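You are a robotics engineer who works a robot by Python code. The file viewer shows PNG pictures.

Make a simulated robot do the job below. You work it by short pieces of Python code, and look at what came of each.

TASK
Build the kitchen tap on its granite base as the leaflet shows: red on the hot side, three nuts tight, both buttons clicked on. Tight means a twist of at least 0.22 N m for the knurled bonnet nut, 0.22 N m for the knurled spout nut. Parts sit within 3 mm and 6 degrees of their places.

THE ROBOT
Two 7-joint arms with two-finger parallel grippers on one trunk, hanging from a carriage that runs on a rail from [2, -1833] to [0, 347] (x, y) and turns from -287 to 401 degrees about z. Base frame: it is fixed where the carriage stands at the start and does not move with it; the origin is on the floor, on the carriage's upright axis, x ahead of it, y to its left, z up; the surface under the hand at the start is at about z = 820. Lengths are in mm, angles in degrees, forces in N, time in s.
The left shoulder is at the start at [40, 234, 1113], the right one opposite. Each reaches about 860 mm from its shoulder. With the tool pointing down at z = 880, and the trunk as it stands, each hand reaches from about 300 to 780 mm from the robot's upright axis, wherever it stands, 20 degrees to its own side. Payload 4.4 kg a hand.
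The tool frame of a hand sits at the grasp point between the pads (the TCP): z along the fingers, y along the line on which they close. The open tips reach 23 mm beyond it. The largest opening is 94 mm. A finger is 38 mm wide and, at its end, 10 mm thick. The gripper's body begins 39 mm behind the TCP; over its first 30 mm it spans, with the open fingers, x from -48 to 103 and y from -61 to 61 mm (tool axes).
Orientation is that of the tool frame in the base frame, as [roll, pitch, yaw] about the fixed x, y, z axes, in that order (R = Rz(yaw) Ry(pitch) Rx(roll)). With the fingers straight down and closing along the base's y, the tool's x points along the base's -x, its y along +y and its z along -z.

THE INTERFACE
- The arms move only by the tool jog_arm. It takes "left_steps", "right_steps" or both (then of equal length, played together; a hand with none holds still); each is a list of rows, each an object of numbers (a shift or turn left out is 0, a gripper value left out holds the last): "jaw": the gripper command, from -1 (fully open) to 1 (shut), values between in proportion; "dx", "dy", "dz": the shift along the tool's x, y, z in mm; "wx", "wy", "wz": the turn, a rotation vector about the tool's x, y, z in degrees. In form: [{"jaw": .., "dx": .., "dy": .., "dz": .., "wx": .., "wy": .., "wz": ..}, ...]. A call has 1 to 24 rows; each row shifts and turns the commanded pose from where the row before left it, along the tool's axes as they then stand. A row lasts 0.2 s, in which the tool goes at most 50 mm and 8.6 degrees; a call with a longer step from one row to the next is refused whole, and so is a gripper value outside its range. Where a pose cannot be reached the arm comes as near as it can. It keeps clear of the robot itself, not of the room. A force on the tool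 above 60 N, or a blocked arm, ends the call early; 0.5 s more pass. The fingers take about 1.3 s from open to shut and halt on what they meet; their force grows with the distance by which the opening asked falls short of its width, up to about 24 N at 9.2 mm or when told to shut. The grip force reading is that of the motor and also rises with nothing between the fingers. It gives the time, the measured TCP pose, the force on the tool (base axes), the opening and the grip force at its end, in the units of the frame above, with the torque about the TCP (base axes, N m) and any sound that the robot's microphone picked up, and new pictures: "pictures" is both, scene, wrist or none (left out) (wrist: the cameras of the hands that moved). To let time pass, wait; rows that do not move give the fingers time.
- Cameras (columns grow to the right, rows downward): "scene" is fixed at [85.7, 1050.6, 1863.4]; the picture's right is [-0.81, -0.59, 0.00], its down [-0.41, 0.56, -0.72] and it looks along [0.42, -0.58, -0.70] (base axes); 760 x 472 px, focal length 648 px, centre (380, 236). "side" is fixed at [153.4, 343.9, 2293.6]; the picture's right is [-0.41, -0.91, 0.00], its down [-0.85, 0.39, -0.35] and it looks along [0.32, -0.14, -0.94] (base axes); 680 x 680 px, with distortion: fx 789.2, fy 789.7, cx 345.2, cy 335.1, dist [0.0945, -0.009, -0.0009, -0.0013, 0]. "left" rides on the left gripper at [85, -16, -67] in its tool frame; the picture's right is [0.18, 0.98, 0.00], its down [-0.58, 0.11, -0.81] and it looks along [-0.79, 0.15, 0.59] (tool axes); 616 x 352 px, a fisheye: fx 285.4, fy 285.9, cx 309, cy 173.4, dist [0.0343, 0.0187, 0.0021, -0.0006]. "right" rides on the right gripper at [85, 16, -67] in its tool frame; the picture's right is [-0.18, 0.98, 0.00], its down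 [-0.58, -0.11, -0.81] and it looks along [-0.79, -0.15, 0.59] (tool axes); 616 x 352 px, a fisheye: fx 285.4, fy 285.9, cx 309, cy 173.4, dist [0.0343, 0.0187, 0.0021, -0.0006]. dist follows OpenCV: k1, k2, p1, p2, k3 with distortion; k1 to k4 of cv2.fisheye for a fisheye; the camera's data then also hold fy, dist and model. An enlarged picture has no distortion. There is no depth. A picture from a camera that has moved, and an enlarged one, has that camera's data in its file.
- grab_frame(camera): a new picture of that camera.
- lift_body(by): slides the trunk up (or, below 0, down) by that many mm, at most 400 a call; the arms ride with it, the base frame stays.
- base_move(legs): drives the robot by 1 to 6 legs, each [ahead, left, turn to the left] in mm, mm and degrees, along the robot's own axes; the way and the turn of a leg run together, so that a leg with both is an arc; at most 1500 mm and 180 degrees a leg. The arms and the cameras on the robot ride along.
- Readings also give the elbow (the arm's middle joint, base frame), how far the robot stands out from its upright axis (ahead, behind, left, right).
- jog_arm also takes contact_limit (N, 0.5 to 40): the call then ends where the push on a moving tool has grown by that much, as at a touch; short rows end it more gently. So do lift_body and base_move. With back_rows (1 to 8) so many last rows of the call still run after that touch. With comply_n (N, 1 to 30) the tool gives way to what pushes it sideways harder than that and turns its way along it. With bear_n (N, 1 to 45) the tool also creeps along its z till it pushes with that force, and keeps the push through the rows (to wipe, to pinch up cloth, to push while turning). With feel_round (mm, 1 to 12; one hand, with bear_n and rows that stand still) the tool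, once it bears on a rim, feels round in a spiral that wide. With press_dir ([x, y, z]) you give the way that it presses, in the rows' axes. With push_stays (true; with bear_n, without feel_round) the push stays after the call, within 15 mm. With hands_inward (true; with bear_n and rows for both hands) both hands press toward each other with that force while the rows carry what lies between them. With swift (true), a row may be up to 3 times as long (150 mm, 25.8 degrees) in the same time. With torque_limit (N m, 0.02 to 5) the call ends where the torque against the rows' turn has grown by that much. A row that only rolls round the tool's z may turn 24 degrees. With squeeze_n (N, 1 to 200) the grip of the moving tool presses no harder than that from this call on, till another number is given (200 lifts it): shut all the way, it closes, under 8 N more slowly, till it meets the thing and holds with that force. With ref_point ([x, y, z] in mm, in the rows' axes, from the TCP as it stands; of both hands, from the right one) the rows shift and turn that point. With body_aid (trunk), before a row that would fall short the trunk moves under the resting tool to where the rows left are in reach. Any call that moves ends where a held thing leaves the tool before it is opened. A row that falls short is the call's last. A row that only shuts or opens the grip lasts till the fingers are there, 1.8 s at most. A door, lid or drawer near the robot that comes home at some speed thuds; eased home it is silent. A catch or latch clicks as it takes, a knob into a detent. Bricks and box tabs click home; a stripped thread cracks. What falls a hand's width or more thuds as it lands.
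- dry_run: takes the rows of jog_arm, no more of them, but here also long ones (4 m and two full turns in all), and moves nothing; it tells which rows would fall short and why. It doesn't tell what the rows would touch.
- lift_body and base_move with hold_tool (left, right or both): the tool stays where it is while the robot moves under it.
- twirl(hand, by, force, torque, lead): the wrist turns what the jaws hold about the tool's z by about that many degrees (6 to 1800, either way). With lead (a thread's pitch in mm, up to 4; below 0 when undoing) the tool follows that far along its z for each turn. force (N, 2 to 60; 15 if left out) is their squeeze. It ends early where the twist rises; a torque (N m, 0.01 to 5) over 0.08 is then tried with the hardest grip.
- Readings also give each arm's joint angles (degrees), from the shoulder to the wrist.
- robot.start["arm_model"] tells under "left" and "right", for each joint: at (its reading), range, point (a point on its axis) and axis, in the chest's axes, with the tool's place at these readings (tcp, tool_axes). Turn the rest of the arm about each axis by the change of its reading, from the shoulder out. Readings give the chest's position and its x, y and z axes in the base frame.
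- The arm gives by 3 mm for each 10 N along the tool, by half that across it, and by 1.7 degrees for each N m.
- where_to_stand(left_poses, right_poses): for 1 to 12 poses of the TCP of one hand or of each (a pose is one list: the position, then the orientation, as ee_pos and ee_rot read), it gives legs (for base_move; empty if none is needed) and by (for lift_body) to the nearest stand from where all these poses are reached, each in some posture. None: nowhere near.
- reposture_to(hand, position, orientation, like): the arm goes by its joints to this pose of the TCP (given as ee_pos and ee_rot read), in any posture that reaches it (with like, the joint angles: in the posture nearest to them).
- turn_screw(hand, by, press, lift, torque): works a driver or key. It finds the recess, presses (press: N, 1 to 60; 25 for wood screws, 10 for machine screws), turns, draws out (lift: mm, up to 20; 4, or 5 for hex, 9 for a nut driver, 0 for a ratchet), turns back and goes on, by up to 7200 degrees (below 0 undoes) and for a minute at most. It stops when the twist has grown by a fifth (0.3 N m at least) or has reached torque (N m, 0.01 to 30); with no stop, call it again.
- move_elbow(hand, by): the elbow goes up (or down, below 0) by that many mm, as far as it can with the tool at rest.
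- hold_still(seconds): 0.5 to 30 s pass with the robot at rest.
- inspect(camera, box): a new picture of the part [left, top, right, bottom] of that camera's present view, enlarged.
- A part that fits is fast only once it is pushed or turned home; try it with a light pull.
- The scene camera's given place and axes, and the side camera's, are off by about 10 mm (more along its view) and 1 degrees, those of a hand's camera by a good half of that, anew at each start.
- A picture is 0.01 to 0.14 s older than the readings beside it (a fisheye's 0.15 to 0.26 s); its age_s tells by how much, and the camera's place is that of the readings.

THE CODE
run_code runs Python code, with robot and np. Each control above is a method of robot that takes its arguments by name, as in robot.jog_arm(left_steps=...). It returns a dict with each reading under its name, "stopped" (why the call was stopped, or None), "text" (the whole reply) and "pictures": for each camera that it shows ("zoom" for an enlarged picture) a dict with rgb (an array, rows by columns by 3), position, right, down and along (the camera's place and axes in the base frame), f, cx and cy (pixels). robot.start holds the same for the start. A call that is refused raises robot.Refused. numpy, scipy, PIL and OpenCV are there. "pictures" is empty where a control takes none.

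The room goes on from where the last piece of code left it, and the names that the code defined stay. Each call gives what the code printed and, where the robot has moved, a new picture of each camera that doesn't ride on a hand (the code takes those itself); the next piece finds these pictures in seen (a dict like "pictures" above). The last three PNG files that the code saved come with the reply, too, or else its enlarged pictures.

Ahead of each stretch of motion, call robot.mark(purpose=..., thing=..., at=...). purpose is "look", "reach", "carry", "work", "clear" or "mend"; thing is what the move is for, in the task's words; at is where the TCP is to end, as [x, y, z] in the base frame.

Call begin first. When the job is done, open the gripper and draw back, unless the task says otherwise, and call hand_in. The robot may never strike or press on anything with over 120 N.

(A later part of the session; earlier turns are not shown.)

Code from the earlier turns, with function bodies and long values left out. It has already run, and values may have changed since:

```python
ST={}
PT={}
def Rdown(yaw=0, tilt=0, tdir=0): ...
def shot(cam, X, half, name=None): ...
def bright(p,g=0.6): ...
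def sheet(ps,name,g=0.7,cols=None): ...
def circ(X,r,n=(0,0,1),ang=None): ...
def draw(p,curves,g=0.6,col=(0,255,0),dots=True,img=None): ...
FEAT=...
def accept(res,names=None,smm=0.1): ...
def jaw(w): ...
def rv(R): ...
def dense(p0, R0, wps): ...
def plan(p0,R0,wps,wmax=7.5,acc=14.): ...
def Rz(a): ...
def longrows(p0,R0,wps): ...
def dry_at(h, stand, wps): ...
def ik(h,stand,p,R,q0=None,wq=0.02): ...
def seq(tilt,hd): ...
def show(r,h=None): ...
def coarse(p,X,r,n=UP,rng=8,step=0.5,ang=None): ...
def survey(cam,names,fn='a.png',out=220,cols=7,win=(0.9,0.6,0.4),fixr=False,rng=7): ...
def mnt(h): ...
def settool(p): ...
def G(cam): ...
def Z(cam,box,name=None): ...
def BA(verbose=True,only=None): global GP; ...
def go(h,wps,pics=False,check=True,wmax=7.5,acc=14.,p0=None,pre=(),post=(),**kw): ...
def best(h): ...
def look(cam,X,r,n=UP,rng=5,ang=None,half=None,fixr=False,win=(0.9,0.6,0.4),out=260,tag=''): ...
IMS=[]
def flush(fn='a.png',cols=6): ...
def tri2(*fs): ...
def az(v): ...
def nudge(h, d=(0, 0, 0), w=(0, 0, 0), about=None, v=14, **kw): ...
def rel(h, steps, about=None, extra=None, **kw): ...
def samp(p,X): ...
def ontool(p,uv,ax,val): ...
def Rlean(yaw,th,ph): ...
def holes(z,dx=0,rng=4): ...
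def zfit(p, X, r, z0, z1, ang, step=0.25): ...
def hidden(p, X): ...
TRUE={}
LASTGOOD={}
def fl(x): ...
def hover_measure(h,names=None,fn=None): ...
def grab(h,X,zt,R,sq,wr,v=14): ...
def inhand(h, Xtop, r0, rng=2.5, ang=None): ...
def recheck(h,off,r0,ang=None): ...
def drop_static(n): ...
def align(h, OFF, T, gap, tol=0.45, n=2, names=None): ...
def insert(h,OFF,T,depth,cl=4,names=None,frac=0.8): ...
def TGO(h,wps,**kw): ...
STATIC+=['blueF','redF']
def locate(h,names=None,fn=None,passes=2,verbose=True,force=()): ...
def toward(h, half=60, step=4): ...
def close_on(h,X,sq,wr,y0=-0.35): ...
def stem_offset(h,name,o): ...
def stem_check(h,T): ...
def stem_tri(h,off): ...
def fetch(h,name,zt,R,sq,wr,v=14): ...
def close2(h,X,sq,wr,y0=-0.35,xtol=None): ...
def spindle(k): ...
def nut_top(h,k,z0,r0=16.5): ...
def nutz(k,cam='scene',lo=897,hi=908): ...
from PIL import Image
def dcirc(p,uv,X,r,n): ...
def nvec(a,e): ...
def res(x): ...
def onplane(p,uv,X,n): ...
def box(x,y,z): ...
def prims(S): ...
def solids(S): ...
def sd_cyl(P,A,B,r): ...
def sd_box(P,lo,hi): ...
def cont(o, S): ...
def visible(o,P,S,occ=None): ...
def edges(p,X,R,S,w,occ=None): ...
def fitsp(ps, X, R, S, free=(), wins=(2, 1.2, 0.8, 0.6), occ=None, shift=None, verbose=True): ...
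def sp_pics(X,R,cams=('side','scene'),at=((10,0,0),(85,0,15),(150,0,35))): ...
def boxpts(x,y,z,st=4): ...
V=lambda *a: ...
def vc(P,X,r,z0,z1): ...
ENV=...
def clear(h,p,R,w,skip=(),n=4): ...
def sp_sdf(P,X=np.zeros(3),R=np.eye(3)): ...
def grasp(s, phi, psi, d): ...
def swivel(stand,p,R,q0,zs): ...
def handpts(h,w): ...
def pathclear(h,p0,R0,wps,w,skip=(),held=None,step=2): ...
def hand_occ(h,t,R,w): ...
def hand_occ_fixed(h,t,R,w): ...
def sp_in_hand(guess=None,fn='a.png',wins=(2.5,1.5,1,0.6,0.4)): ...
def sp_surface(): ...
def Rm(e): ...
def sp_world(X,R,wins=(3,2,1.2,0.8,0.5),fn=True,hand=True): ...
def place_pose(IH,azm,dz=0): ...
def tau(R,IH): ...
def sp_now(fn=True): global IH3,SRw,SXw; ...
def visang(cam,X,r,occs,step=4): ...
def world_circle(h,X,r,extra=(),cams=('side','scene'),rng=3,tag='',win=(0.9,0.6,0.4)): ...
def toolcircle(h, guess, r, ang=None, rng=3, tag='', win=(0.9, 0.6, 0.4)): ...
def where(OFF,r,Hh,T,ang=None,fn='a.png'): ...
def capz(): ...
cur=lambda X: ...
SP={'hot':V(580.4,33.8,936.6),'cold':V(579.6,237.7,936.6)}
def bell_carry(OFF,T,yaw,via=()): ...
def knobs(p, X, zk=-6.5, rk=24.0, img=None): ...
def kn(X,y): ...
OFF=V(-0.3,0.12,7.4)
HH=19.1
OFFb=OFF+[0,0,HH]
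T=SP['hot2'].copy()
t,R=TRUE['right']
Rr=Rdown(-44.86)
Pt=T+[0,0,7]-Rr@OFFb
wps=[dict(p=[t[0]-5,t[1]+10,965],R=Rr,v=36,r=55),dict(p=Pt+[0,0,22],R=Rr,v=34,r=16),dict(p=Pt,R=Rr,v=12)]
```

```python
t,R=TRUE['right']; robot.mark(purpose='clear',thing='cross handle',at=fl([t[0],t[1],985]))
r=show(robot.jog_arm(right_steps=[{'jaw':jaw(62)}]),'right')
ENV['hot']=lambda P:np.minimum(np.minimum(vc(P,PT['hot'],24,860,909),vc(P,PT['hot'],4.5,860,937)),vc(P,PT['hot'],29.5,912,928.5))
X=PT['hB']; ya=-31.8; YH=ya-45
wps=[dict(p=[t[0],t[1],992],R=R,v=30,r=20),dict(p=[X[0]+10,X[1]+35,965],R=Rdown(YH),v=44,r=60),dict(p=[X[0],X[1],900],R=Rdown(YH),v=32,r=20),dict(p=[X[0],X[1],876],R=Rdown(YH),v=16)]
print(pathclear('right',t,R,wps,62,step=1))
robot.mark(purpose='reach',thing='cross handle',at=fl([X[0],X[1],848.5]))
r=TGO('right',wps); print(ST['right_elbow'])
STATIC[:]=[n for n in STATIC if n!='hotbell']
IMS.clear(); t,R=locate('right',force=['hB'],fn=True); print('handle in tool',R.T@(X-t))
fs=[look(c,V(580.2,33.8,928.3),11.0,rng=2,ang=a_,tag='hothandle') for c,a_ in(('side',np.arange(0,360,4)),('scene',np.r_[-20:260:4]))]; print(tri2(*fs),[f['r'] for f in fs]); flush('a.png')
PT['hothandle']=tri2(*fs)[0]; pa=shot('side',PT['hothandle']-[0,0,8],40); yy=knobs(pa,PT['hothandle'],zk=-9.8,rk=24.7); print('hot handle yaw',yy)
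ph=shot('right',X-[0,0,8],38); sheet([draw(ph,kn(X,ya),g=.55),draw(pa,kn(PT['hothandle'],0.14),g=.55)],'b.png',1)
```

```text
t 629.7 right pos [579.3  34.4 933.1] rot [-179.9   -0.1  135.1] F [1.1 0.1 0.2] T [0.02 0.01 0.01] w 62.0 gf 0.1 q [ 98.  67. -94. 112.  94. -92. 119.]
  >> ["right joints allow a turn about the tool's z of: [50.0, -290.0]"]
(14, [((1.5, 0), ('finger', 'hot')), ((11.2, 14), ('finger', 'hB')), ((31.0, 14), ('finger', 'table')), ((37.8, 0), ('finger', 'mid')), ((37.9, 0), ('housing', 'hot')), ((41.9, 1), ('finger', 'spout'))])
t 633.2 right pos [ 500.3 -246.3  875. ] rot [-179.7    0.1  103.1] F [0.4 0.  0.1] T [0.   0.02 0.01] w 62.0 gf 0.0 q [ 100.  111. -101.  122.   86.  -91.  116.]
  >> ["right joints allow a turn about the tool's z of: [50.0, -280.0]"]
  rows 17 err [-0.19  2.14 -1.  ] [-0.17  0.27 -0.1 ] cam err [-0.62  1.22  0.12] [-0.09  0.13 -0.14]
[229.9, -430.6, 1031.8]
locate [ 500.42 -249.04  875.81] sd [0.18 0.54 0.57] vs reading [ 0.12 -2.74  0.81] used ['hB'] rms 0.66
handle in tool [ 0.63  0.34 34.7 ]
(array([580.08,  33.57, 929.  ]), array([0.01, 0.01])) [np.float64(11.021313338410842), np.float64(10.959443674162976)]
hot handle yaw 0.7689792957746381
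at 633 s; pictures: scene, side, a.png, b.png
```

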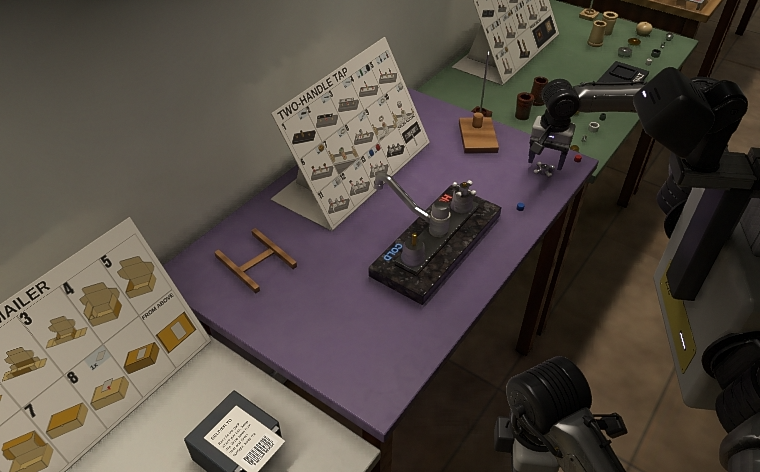

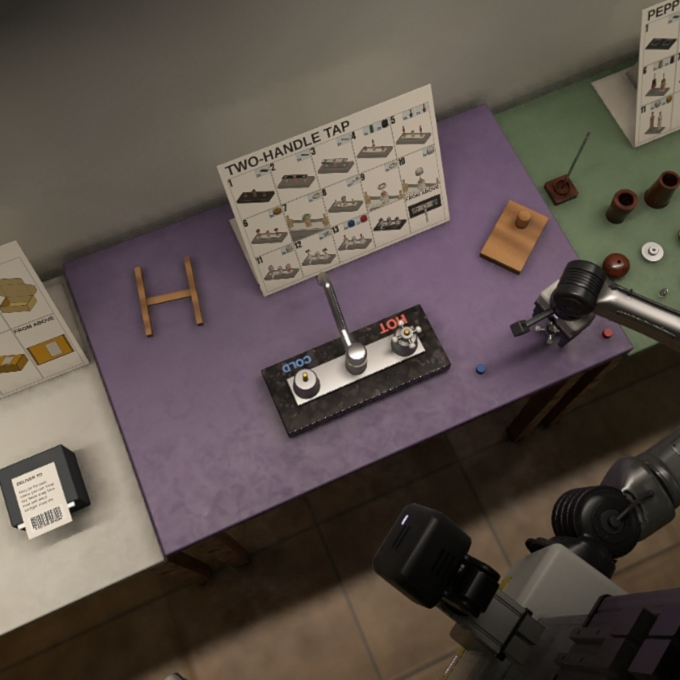

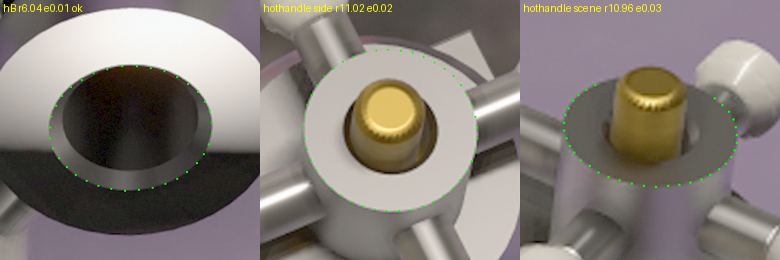

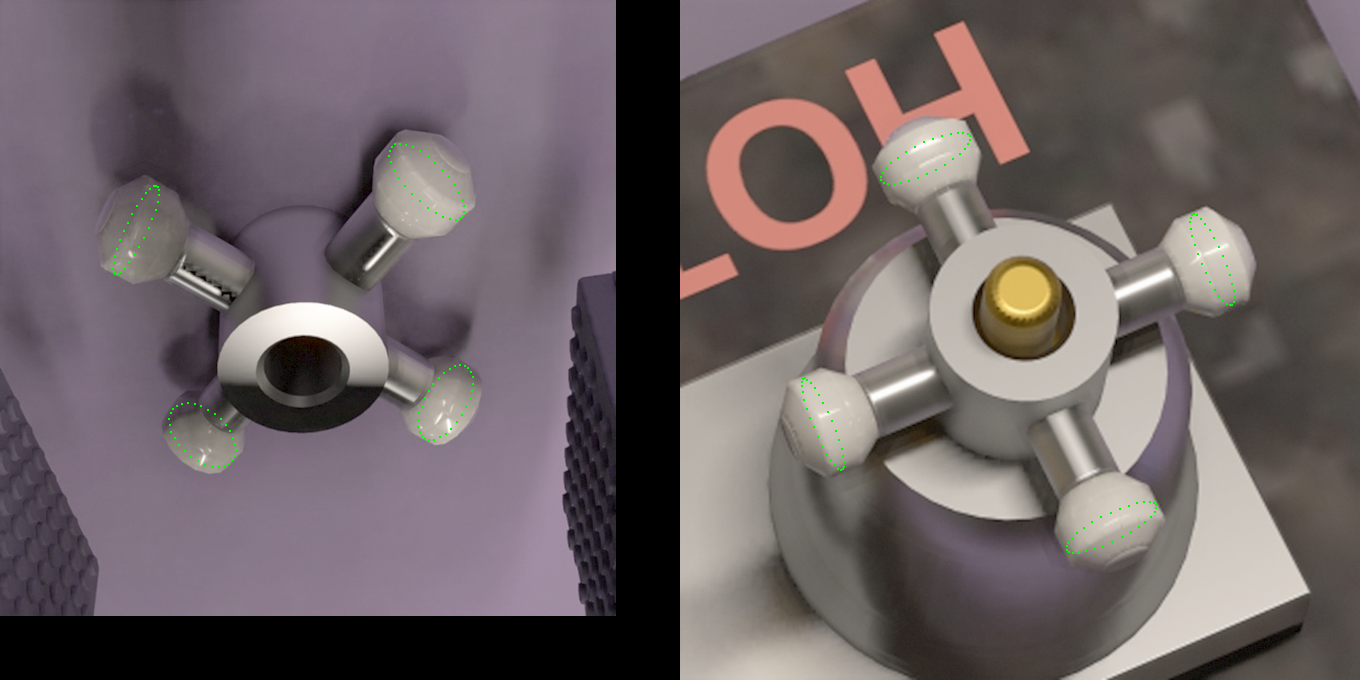

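```python
FEAT['hothandle']=(11.0,(0,0,1))
r=show(robot.jog_arm(right_steps=[dict(dx=0.5,dy=0.2,dz=6),dict(dz=8),dict(dz=7),dict(dz=4),dict(dz=2.3),{},{}],contact_limit=6),'right')
t,R=locate('right',force=['hB']); o=R.T@(X-t); print('handle in tool',o)
row={}
if abs(o[1])>1.2: row['dy']=float(o[1]*0.8)
if abs(o[0])>1.2: row['dx']=float(o[0]*0.8)
if o[2]>8.6: row['dz']=float(o[2]-7.5)
r=show(robot.jog_arm(right_steps=([row] if row else [])+[{'jaw':1},{},{}],squeeze_n=14),'right'); assert 44<r['right_grip_width']<48
IMS.clear(); OFF=toolcircle('right',[0,0,7.5],11.0,tag='hub',rng=2.5); flush('a.png'); t,R=best('right')
ph=shot('right',t+R@(OFF+[0,0,8]),38); Image.fromarray(bright(ph,.55)).save('b.png')
```

```text
t 635.0 right pos [ 499.3 -246.6  848.4] rot [-179.7    0.1  103.1] F [-0.1 -0.7  0.5] T [-0.01 -0.01 -0.03] w 62.0 gf 0.0 q [  98.  111. -104.  121.   84.  -86.  117.]
  >> ["right joints allow a turn about the tool's z of: [50.0, -290.0]"]
locate [ 499.49 -247.65  848.17] sd [0.19 0.71 0.57] vs reading [ 0.19 -1.05 -0.23] used ['hB'] rms 0.92
handle in tool [-0.98  0.83  7.06]
t 636.9 right pos [ 499.3 -246.6  848.4] rot [-179.7    0.1  103.1] F [ 0.2  0.3 -0.3] T [ 0.02  0.01 -0.01] w 46.0 gf 13.0 q [  98.  111. -104.  121.   84.  -86.  117.]
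  >> ["right joints allow a turn about the tool's z of: [50.0, -290.0]"]
hub in tool [-1.98 -0.04  8.11] r 10.92 e 0.03
at 637 s; pictures: scene, side, a.png, b.png
```

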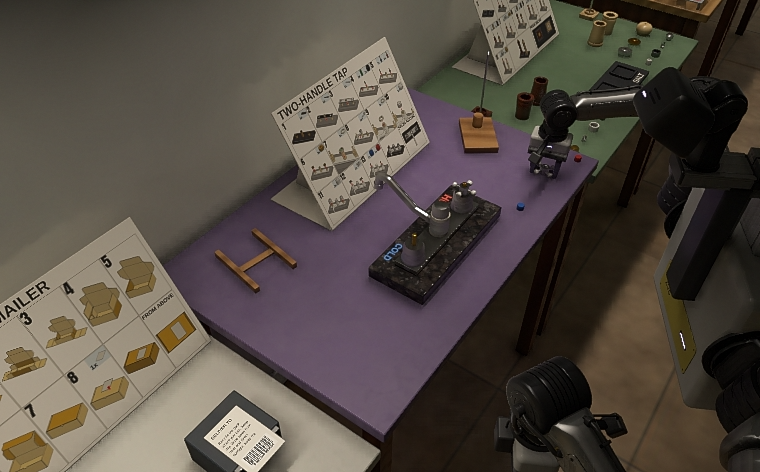

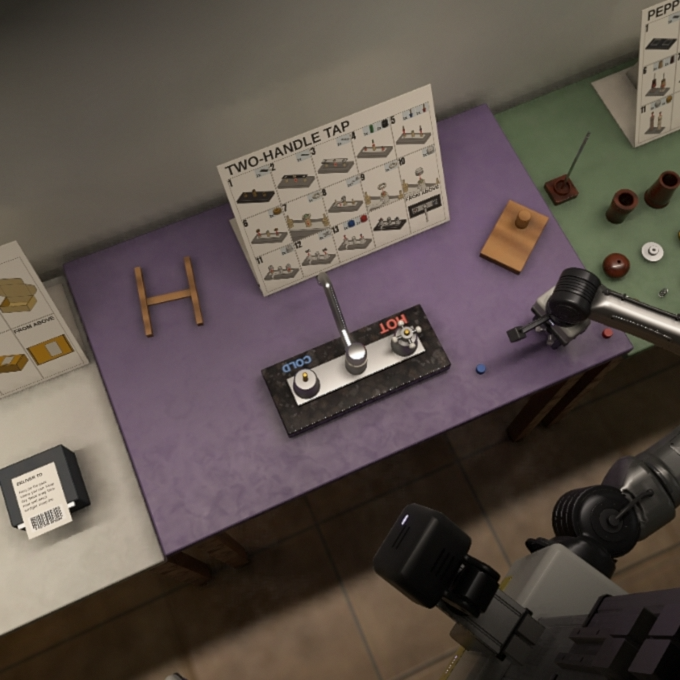

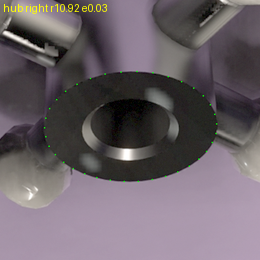

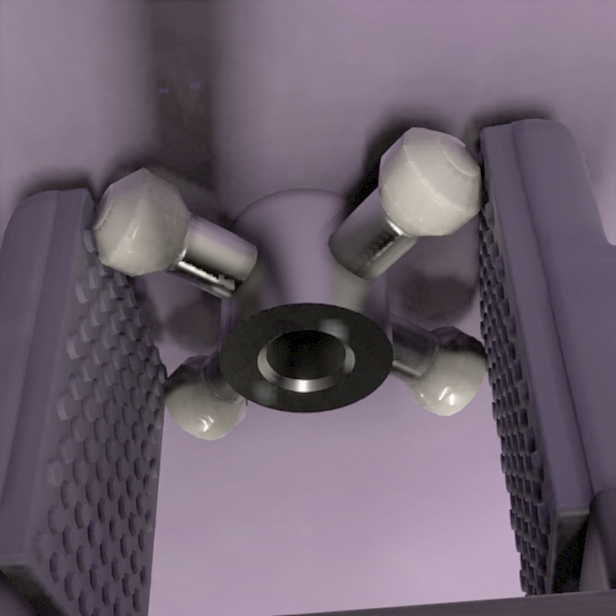

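```python
drop_static('hB'); ENV.pop('hB',None); TRUE.pop('right',None)
OFF=V(-1.5,0.05,7.6); HH=20.0; OFFb=OFF+[0,0,HH]; T=V(579.3,237.6,937.2)
t,R=best('right'); Rr=Rdown(-44.86); Pt=T+[0,0,6]-Rr@OFFb
wps=[dict(p=[t[0],t[1]+15,960],R=R,v=36,r=60),dict(p=[530,90,1008],R=Rr,v=48,r=80),dict(p=Pt+[0,0,28],R=Rr,v=38,r=18),dict(p=Pt,R=Rr,v=12)]
print(pathclear('right',t,R,wps,46,held=np.r_[circ(OFFb,11),circ(OFF+[0,0,15.6],30)],step=1))
robot.mark(purpose='carry',thing='cross handle',at=fl(Pt-[0,0,34]))
r=TGO('right',wps); IMS.clear(); o2=toolcircle('right',OFF,11.0,tag='hub',rng=1.5); OFF=(OFF+2*o2)/3
STATIC.append('hothandle'); e=where(OFF,11.0,HH,T); print(list(LASTGOOD['right']))
sheet([shot('scene',T+[0,0,5],35),shot('right',T,40)],'b.png',0.55)
```

```text
(19, [((-1.8, 0), ('held', 'table')), ((2.7, 0), ('finger', 'table')), ((8.5, 19), ('held', 'cold')), ((21.1, 19), ('finger', 'cold')), ((33.3, 13), ('held', 'mid')), ((36.5, 14), ('finger', 'mid'))])
t 641.3 right pos [576.7 238.7 971.1] rot [179.9   0.2 134.8] F [-0.3  0.2 -0.9] T [0.03 0.   0.01] w 46.0 gf 13.4 q [100.  36. -92.  93.  98. -93. 131.]
  >> ["right joints allow a turn about the tool's z of: [40.0, -300.0]"]
  rows 22 err [-1.5   0.08  0.3 ] [-0.07 -0.21 -0.34] cam err [-2.04 -1.28 -0.66] [-0.07 -0.18 -0.33]
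hub in tool [-1.28  0.11  7.47] r 11.02 e 0.02
locate [577.05 236.87 971.73] sd [0.24 0.27 0.36] vs reading [ 0.35 -1.83  0.63] used ['bbtn', 'coldbell'] rms 0.45
   scene hidden 0
hand cam [-1.13 -1.65  7.03] scene None
['bbtn', 'coldbell']
at 641 s; pictures: scene, side, b.png
```

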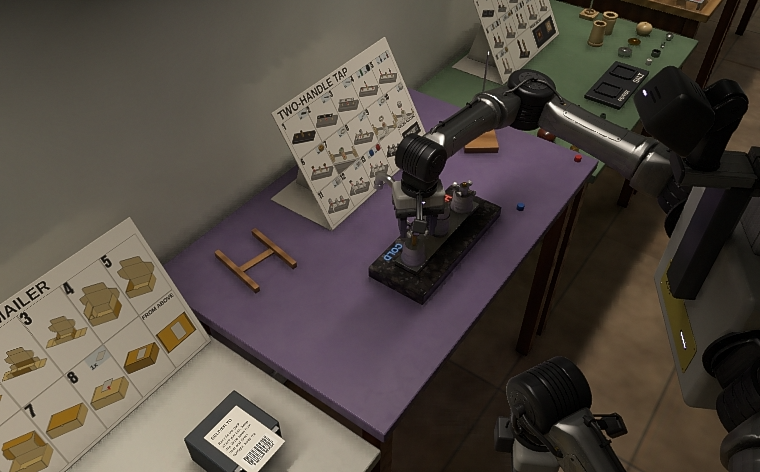

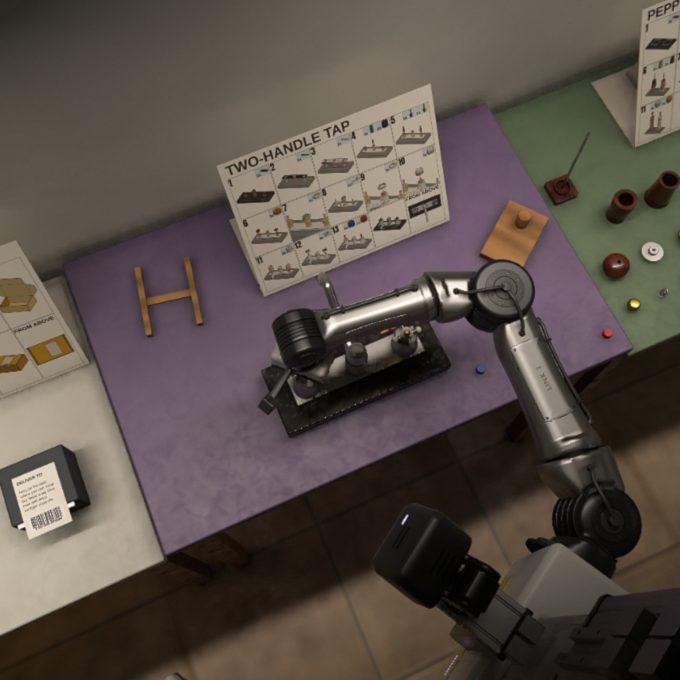

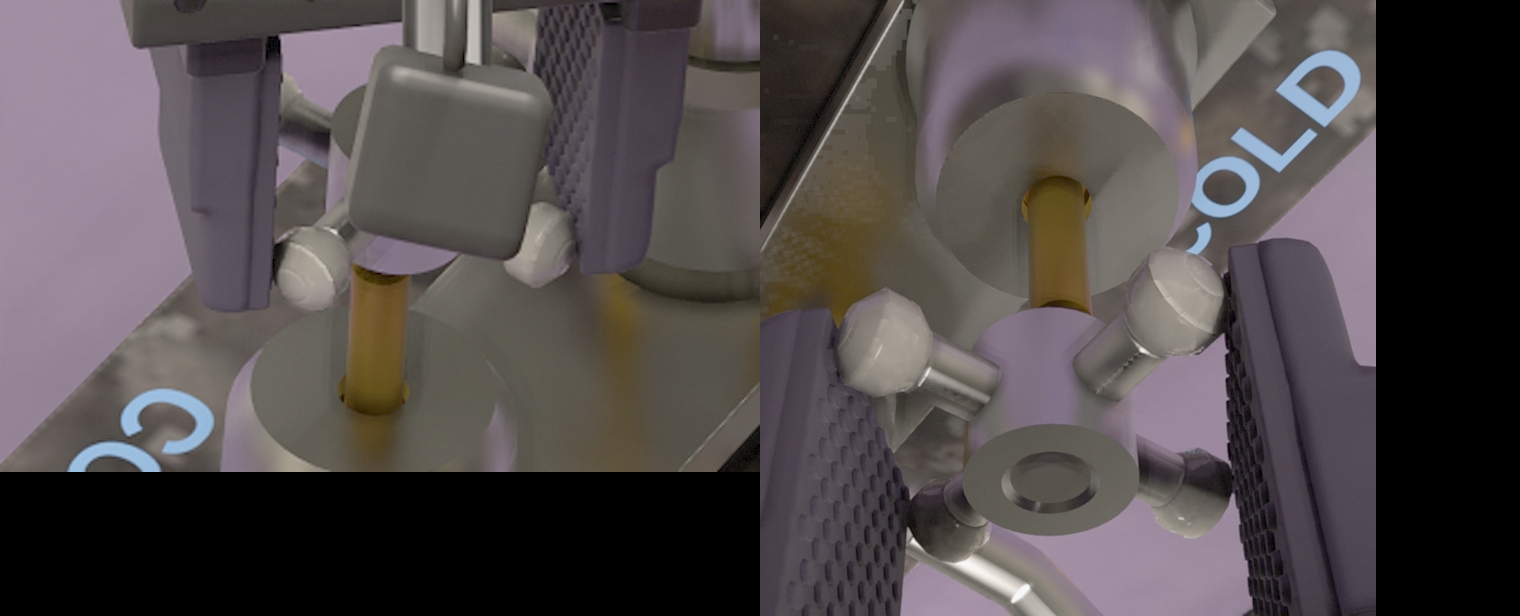

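```python
r=rel('right',[(1.0,1.4,-2.5),(0,0,-2.3),{},{},{}])
e=where(OFF,11.0,HH,T)
```

```text
t 642.4 right pos [578.3 242.  965.5] rot [179.9   0.2 134.8] F [1.2 0.4 0. ] T [ 0.01 -0.01  0.03] w 46.0 gf 13.2 q [ 99.  36. -92.  92.  97. -92. 130.]
  >> ["right joints allow a turn about the tool's z of: [40.0, -300.0]"]
  err [ 0.84  2.23 -0.15] [-0.   -0.    0.03]
locate [578.51 240.   966.54] sd [0.22 0.26 0.31] vs reading [ 0.21 -2.    1.04] used ['bbtn', 'coldbell'] rms 0.33
   scene hidden 0
hand cam [0.33 1.47 1.84] scene None
at 642 s; pictures: scene, side, 1772_zoom.png, 1773_zoom.png, 1774_zoom.png
```

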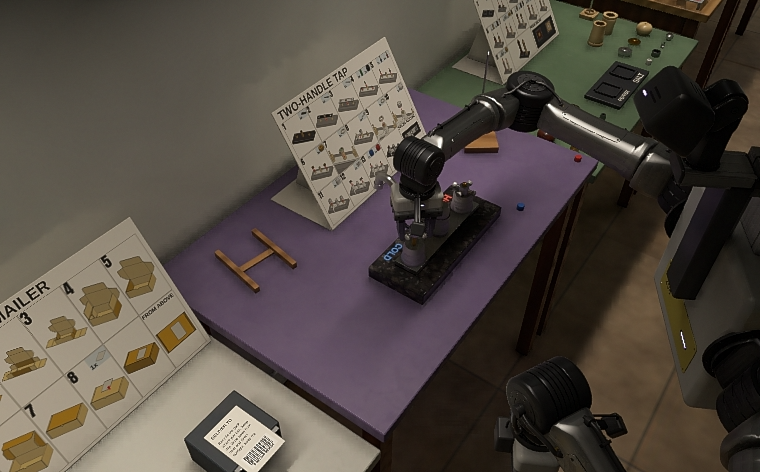

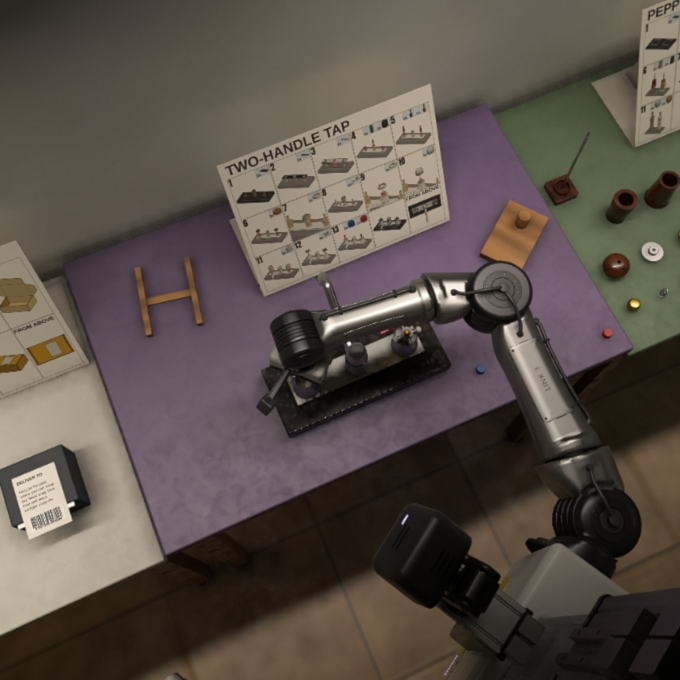

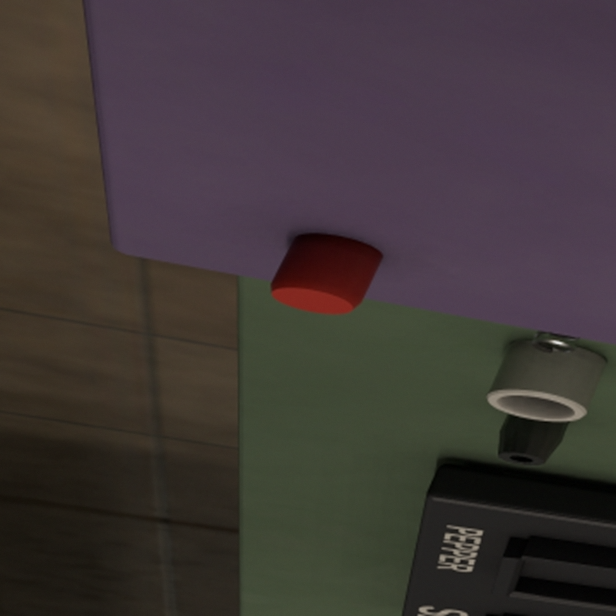

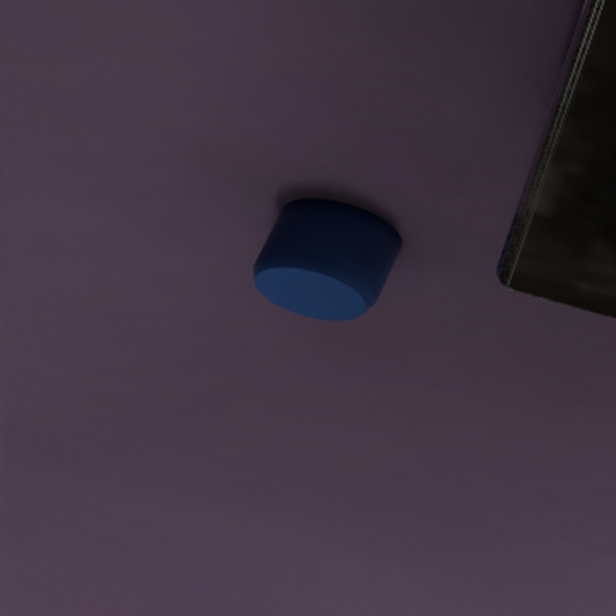

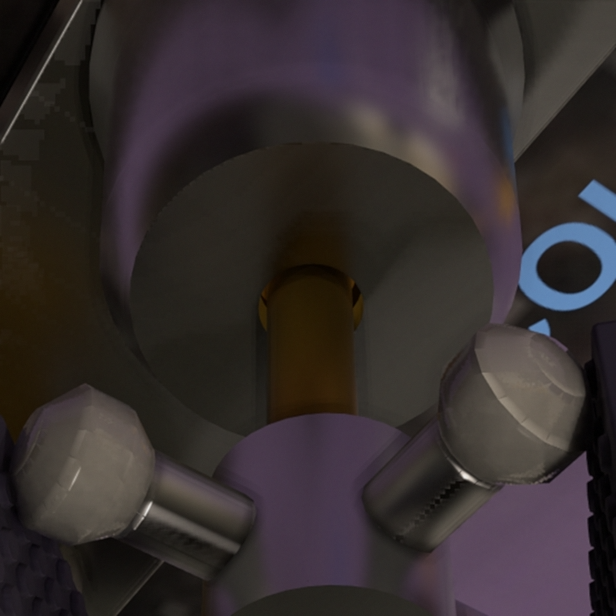

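```python
r=rel('right',[(-0.25,-1.1,-0.5),{},(0,0,-2),(0,0,-2),(0,0,-3),(0,0,-5),(0,0,-5),(0,0,-5),(0,0,-4),(0,0,-2.5),(0,0,-1.5),{},{}],contact_limit=5)
IMS.clear(); e=where(OFF,11.0,HH,V(T[0],T[1],909),fn=None)
sheet([shot('scene',T-[0,0,15],35),shot('right',T-[0,0,15],40)],'b.png',0.55)
```

```text
t 645.2 right pos [578.6 240.1 935.2] rot [179.9   0.1 134.8] F [-0.4 -0.9 -0.6] T [-0.02  0.02  0.02] w 46.0 gf 13.1 q [ 96.  36. -93.  93.  95. -90. 131.]
  >> ["right joints allow a turn about the tool's z of: [40.0, -300.0]"]
  err [ 1.05 -0.67  0.27] [0.02 0.04 0.  ]
locate [578.77 237.98 936.59] sd [0.25 0.33 0.35] vs reading [ 0.17 -2.12  1.39] used ['bbtn', 'coldbell'] rms 0.32
   scene hidden 0
hand cam [ 0.57 -0.55  0.09] scene None
at 645 s; pictures: scene, side, b.png
```

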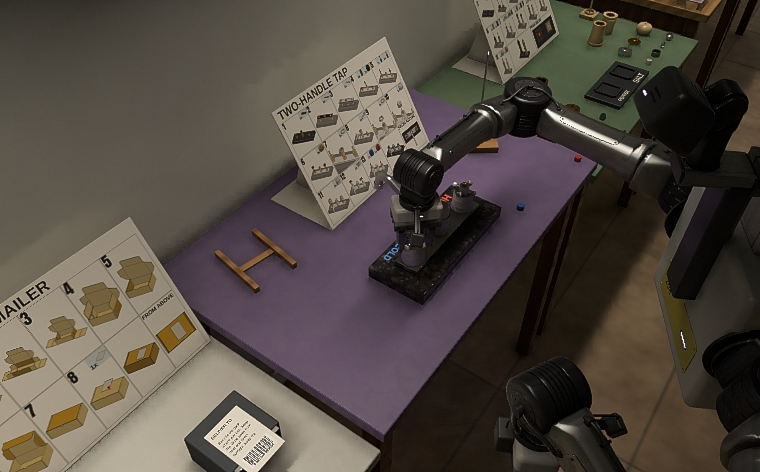

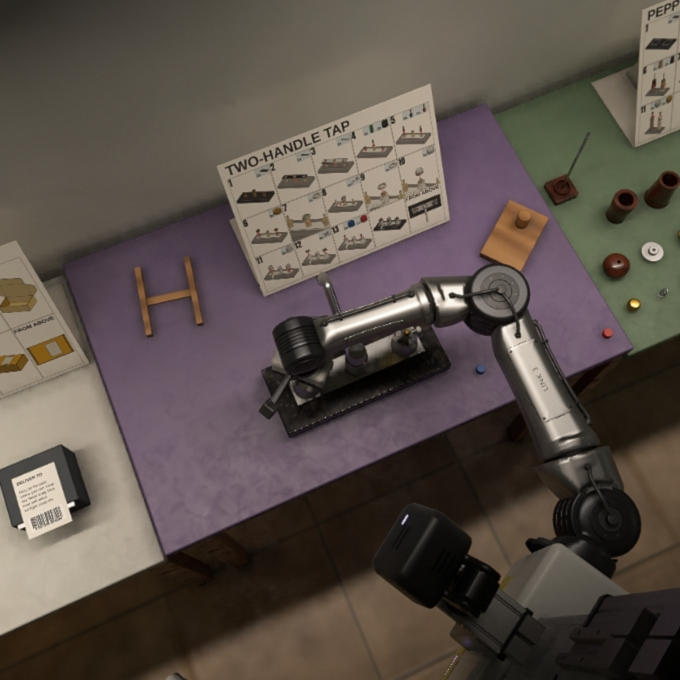

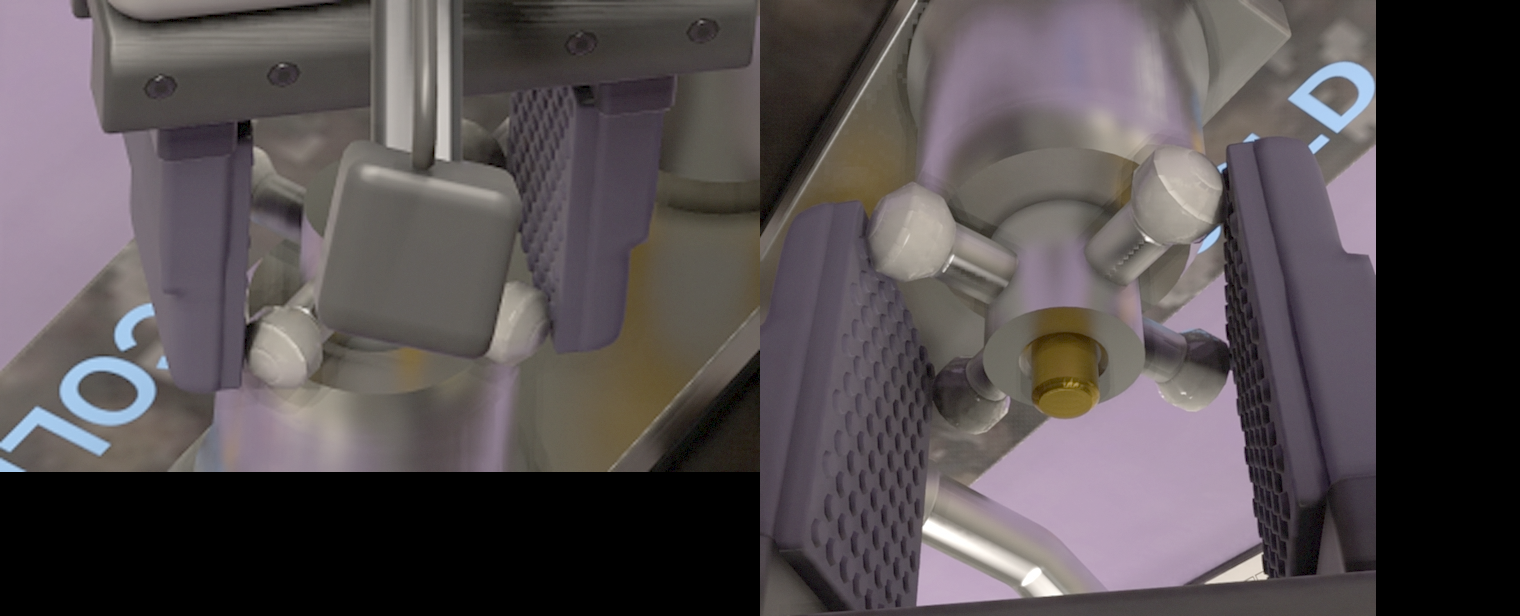

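```python
t,R=TRUE['right']; robot.mark(purpose='clear',thing='cross handle',at=fl([t[0],t[1],990]))
r=show(robot.jog_arm(right_steps=[{'jaw':jaw(62)}]),'right')
ENV['cold']=lambda P:np.minimum(np.minimum(vc(P,PT['cold'],24,860,909),vc(P,PT['cold'],4.5,860,937)),vc(P,PT['cold'],29.5,912,929))
X=PT['rbtn']; YT=-35
wps=[dict(p=[t[0],t[1],1000],R=R,v=30,r=22),dict(p=[500,-40,990],R=Rdown(YT),w=34,v=48,r=80),dict(p=[X[0],X[1]+8,945],R=Rdown(YT),v=48,r=50),dict(p=[X[0],X[1],872],R=Rdown(YT),v=22)]
print(pathclear('right',t,R,wps,62,step=1))
robot.mark(purpose='reach',thing='red button',at=fl([X[0],X[1],847]))
r=TGO('right',wps); print(ST['right_elbow'])
STATIC[:]=[n for n in STATIC if n!='coldbell']
IMS.clear(); t,R=locate('right',force=['rbtn'],fn=True); print('button in tool',R.T@(X-t)); o=toolcircle('right',R.T@(X-t),7.98,tag='btn',rng=1.5)
fs=[look(c,V(579.6,237.3,929),11.0,rng=2,ang=a_,tag='coldhandle') for c,a_ in(('side',np.arange(0,360,4)),('scene',np.r_[-20:260:4]))]; print(tri2(*fs),[f['r'] for f in fs]); flush('a.png')
PT['coldhandle']=tri2(*fs)[0]; FEAT['coldhandle']=(11.0,(0,0,1)); pa=shot('side',PT['coldhandle']-[0,0,8],40); print('cold handle yaw',knobs(pa,PT['coldhandle'],zk=-9.8,rk=24.7))
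ph=shot('right',X-[0,0,6],22); sheet([draw(ph,[circ(X,8),circ(X-[0,0,12.5],9)],g=.55),draw(pa,kn(PT['coldhandle'],0.14),g=.55)],'b.png',1)
```

```text
t 646.0 right pos [578.9 239.6 935.1] rot [-180.     0.1  135.3] F [-0.1 -0.5  0.4] T [ 0.01 -0.01  0.  ] w 62.1 gf 0.1 q [ 96.  36. -93.  93.  95. -90. 130.]
  >> ["right joints allow a turn about the tool's z of: [40.0, -300.0]"]
(20, [((1.1, 0), ('finger', 'cold')), ((27.0, 20), ('finger', 'table')), ((28.9, 6), ('finger', 'mid')), ((37.5, 8), ('finger', 'hot')), ((38.6, 0), ('housing', 'cold')), ((42.1, 1), ('finger', 'spout'))])
t 650.7 right pos [ 453.8 -345.7  870.5] rot [179.7   0.  145.2] F [-0.1 -0.2 -0.3] T [-0.04  0.   -0.02] w 34.1 gf 0.1 q [ 93. 125. -96. 118.  87. -87.  57.]
  >> ["right joints allow a turn about the tool's z of: [110.0, -220.0]"]
  rows 23 err [ 2.52  2.13 -1.5 ] [ 0.25 -0.17  0.2 ] cam err [ 2.81  1.19 -0.19] [ 0.17 -0.19  0.21]
[140.7, -437.6, 1050.5]
locate [ 453.67 -347.56  871.17] sd [0.31 0.32 0.45] vs reading [-0.13 -1.86  0.67] used ['rbtn'] rms 0.3
button in tool [ 1.83 -1.75 36.98]
btn in tool [ 2.11 -1.65 36.66] r 8.0 e 0.014
(array([579.98, 237.43, 928.93]), array([0.01, 0.01])) [np.float64(11.007472556067887), np.float64(10.955697158347013)]
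cold handle yaw -2.3849155190849722
at 651 s; pictures: scene, side, a.png, b.png
```

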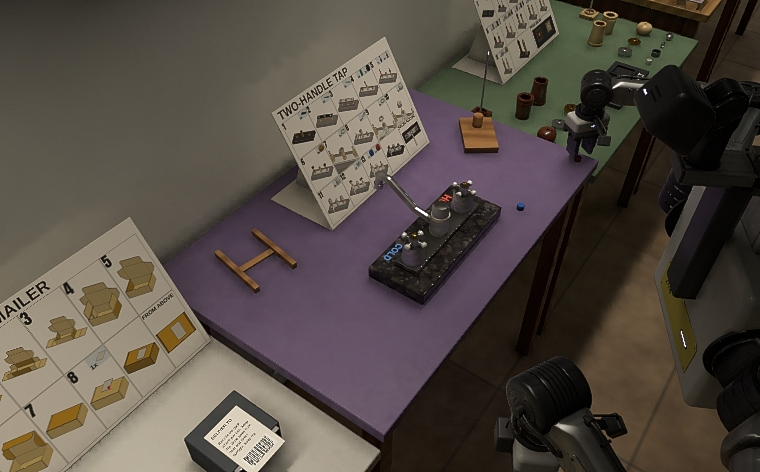

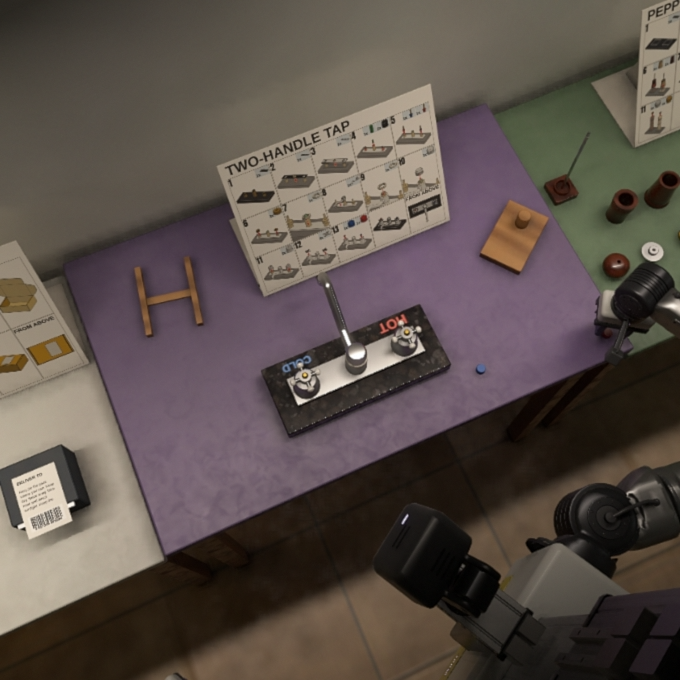

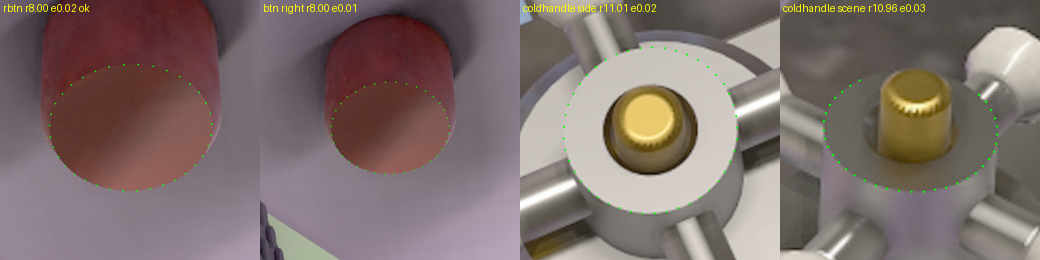

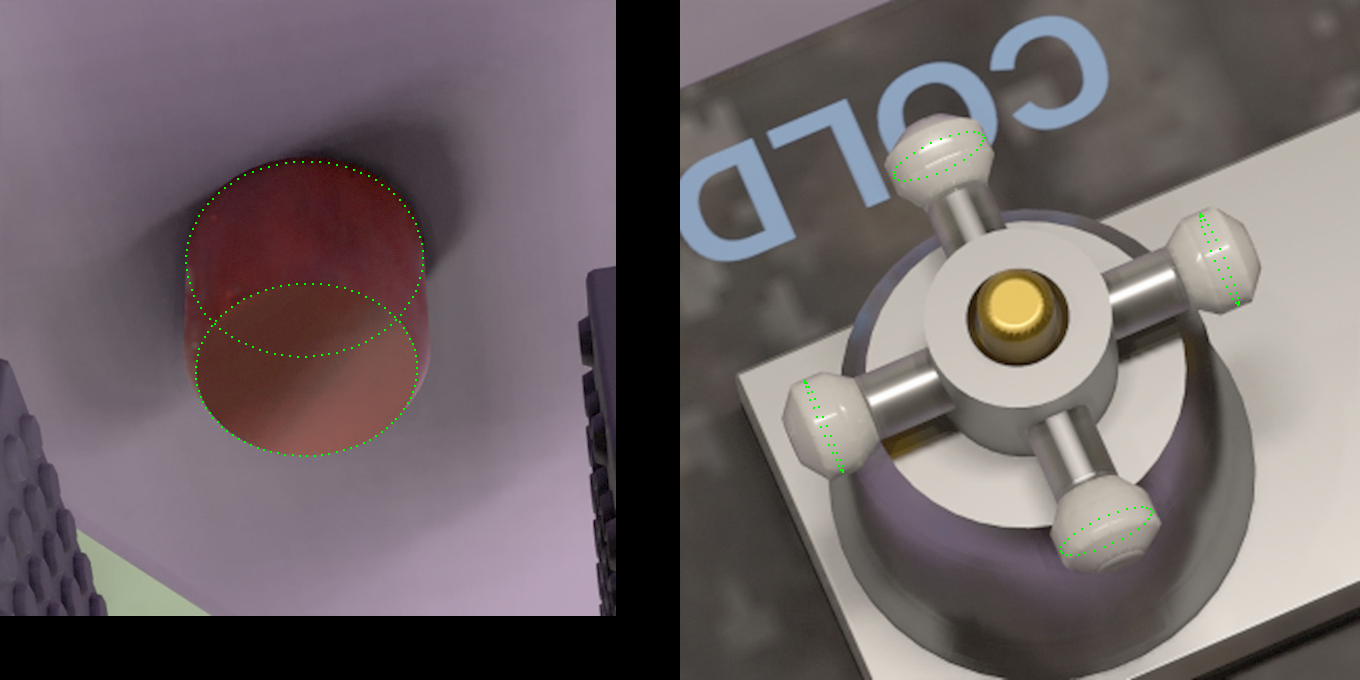

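```python
IMS.clear()
for n in('hot','cold'):
    f=look('side',V(SP[n][0],SP[n][1],937.0),3.0,rng=0,win=(0.7,0.45,0.3),tag=n); print(n,f['X'],f['r']); SP[n+'3']=f['X']
r=show(robot.jog_arm(right_steps=[dict(dx=1.3,dy=-1.1,dz=5),dict(dz=7),dict(dz=6),dict(dz=3.5),dict(dz=2),{},{}],contact_limit=5),'right')
o=toolcircle('right',[0,0,13],7.98,tag='btn',rng=3)
row={}
if abs(o[1])>1.2: row['dy']=float(o[1]*0.7)
if abs(o[0])>3: row['dx']=float(o[0]*0.7)
if o[2]>14.5: row['dz']=float(o[2]-13.2)
r=show(robot.jog_arm(right_steps=([row] if row else [])+[{'jaw':1},{},{}],squeeze_n=200),'right'); assert 14<r['right_grip_width']<19.5
OFF=toolcircle('right',V(o[0],0,o[2]),7.98,tag='btn',rng=2.5); flush('a.png'); t,R=best('right')
ph=shot('right',t+R@(OFF+[0,0,6]),25); Image.fromarray(draw(ph,[circ(t+R@OFF,8),circ(t+R@(OFF+[0,0,13]),9)],g=.55)).save('b.png')
```

```text
hot [580.1   34.21 937.  ] 3.0082764261307844
cold [578.91 237.72 937.  ] 3.1965613076814035
t 652.4 right pos [ 452.9 -347.5  845.5] rot [179.7   0.  145.2] F [ 0.3 -0.2 -0.4] T [ 0.01  0.02 -0.01] w 34.1 gf 0.0 q [  92.  125. -100.  118.   85.  -83.   57.]
  >> ["right joints allow a turn about the tool's z of: [110.0, -220.0]"]
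btn in tool [ 0.81  0.58 13.01] r 7.98 e 0.016
t 654.0 right pos [ 452.9 -347.5  845.5] rot [179.7   0.  145.2] F [ 0.5 -0.2 -0.3] T [ 0.01 -0.02  0.01] w 16.7 gf 24.4 q [  92.  125. -100.  118.   85.  -83.   57.]
  >> ["right joints allow a turn about the tool's z of: [110.0, -220.0]"]
btn in tool [ 0.92  0.16 13.05] r 7.98 e 0.035
at 654 s; pictures: scene, side, a.png, b.png
```

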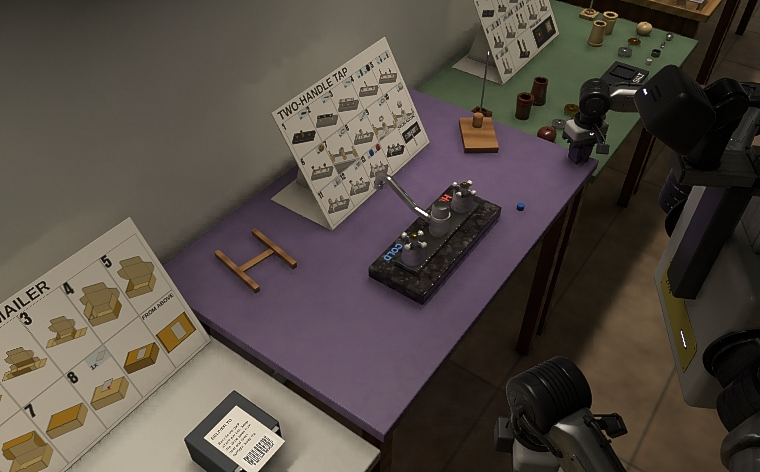

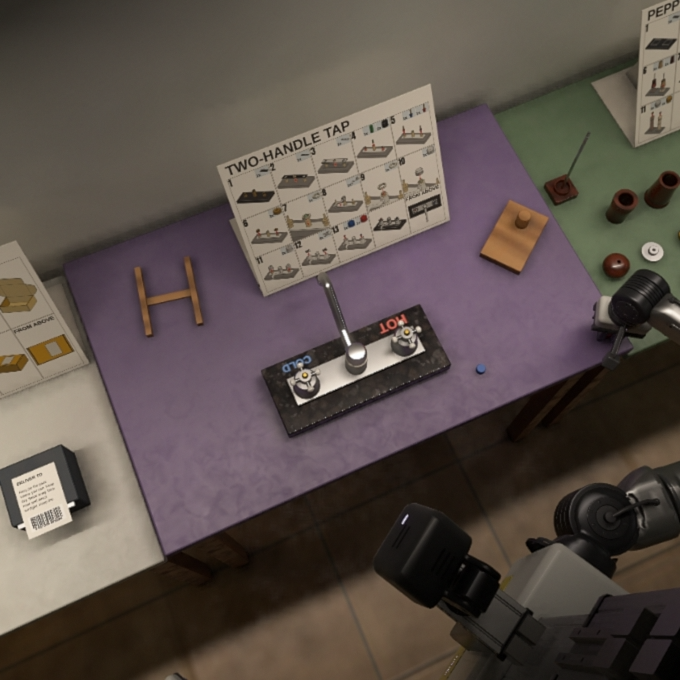

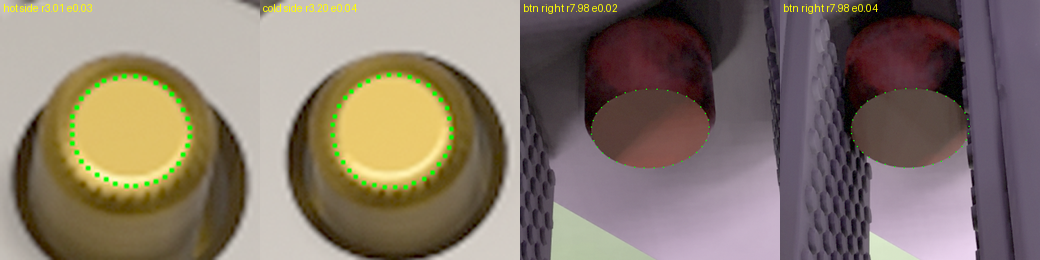

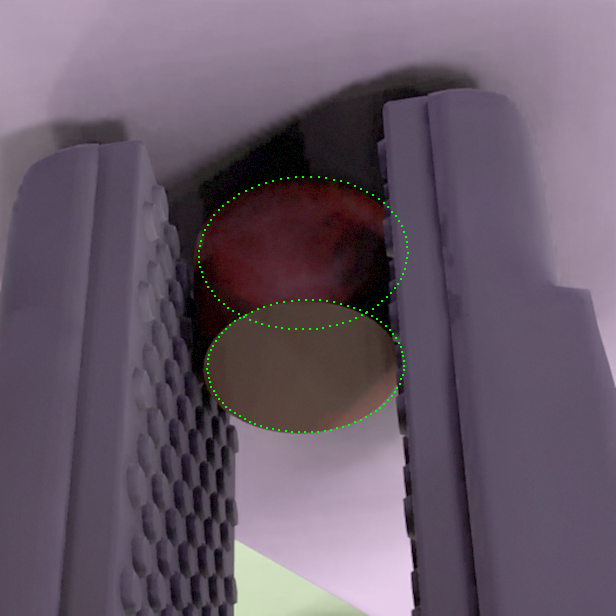

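```python
drop_static('rbtn'); TRUE.pop('right',None); OFF=V(0.88,0.16,13.03); HB_=13.0; OFFb=OFF+[0,0,HB_]; T=V(580.15,34.1,937.0)
t,R=best('right'); Rr=Rdown(-36); Pt=T+[0,0,6]-Rr@OFFb
wps=[dict(p=[t[0]+5,t[1]+20,950],R=Rr,v=38,r=70),dict(p=Pt+[0,0,28],R=Rr,v=46,r=20),dict(p=Pt,R=Rr,v=12)]
print(pathclear('right',t,R,wps,17,held=circ(OFFb,9),step=1))
robot.mark(purpose='carry',thing='red button',at=fl(Pt-[0,0,13]))
r=TGO('right',wps); IMS.clear(); o2=toolcircle('right',OFF,7.98,tag='btn',rng=1.5,ang=np.r_[-60:61:4,120:241:4]-36)
t,R=locate('right',force=['hothandle'],fn=True); flush('d.png')
e=where(OFF,7.98,HB_,T); print(list(LASTGOOD['right']))
sheet([shot('scene',T+[0,0,3],25),shot('right',T,28)],'b.png',0.55)
```

```text
(16, [((-2.3, 0), ('held', 'table')), ((0.7, 0), ('finger', 'table')), ((7.2, 16), ('held', 'hot')), ((9.8, 16), ('finger', 'hot')), ((54.3, 16), ('finger', 'mid')), ((62.6, 0), ('housing', 'table'))])
t 657.9 right pos [579.7  35.2 969.9] rot [179.9  -0.1 143.9] F [0.3 0.2 0.6] T [ 0.    0.01 -0.01] w 16.7 gf 24.1 q [  90.   66.  -78.  111.   94. -101.  111.]
  >> ["right joints allow a turn about the tool's z of: [60.0, -280.0]"]
  rows 19 err [-1.07  1.75  0.87] [ 0.14  0.02 -0.1 ] cam err [-0.98  0.43 -0.87] [0.15 0.07 0.01]
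btn in tool [ 0.25  0.03 13.64] r 7.92 e 0.014
locate [580.24  34.03 969.83] sd [0.23 0.27 0.36] vs reading [ 0.54 -1.17 -0.07] used ['bbtn', 'hothandle'] rms 0.32
locate [580.24  34.03 969.83] sd [0.23 0.27 0.36] vs reading [ 0.54 -1.17 -0.07] used ['bbtn', 'hothandle'] rms 0.32
   scene 37 [-0.09 -0.06  0.  ] 0.07
hand cam [-0.55  0.64  6.8 ] scene [-0.78  0.95  6.8 ]
['bbtn', 'hothandle']
at 658 s; pictures: scene, side, d.png, a.png, b.png
```

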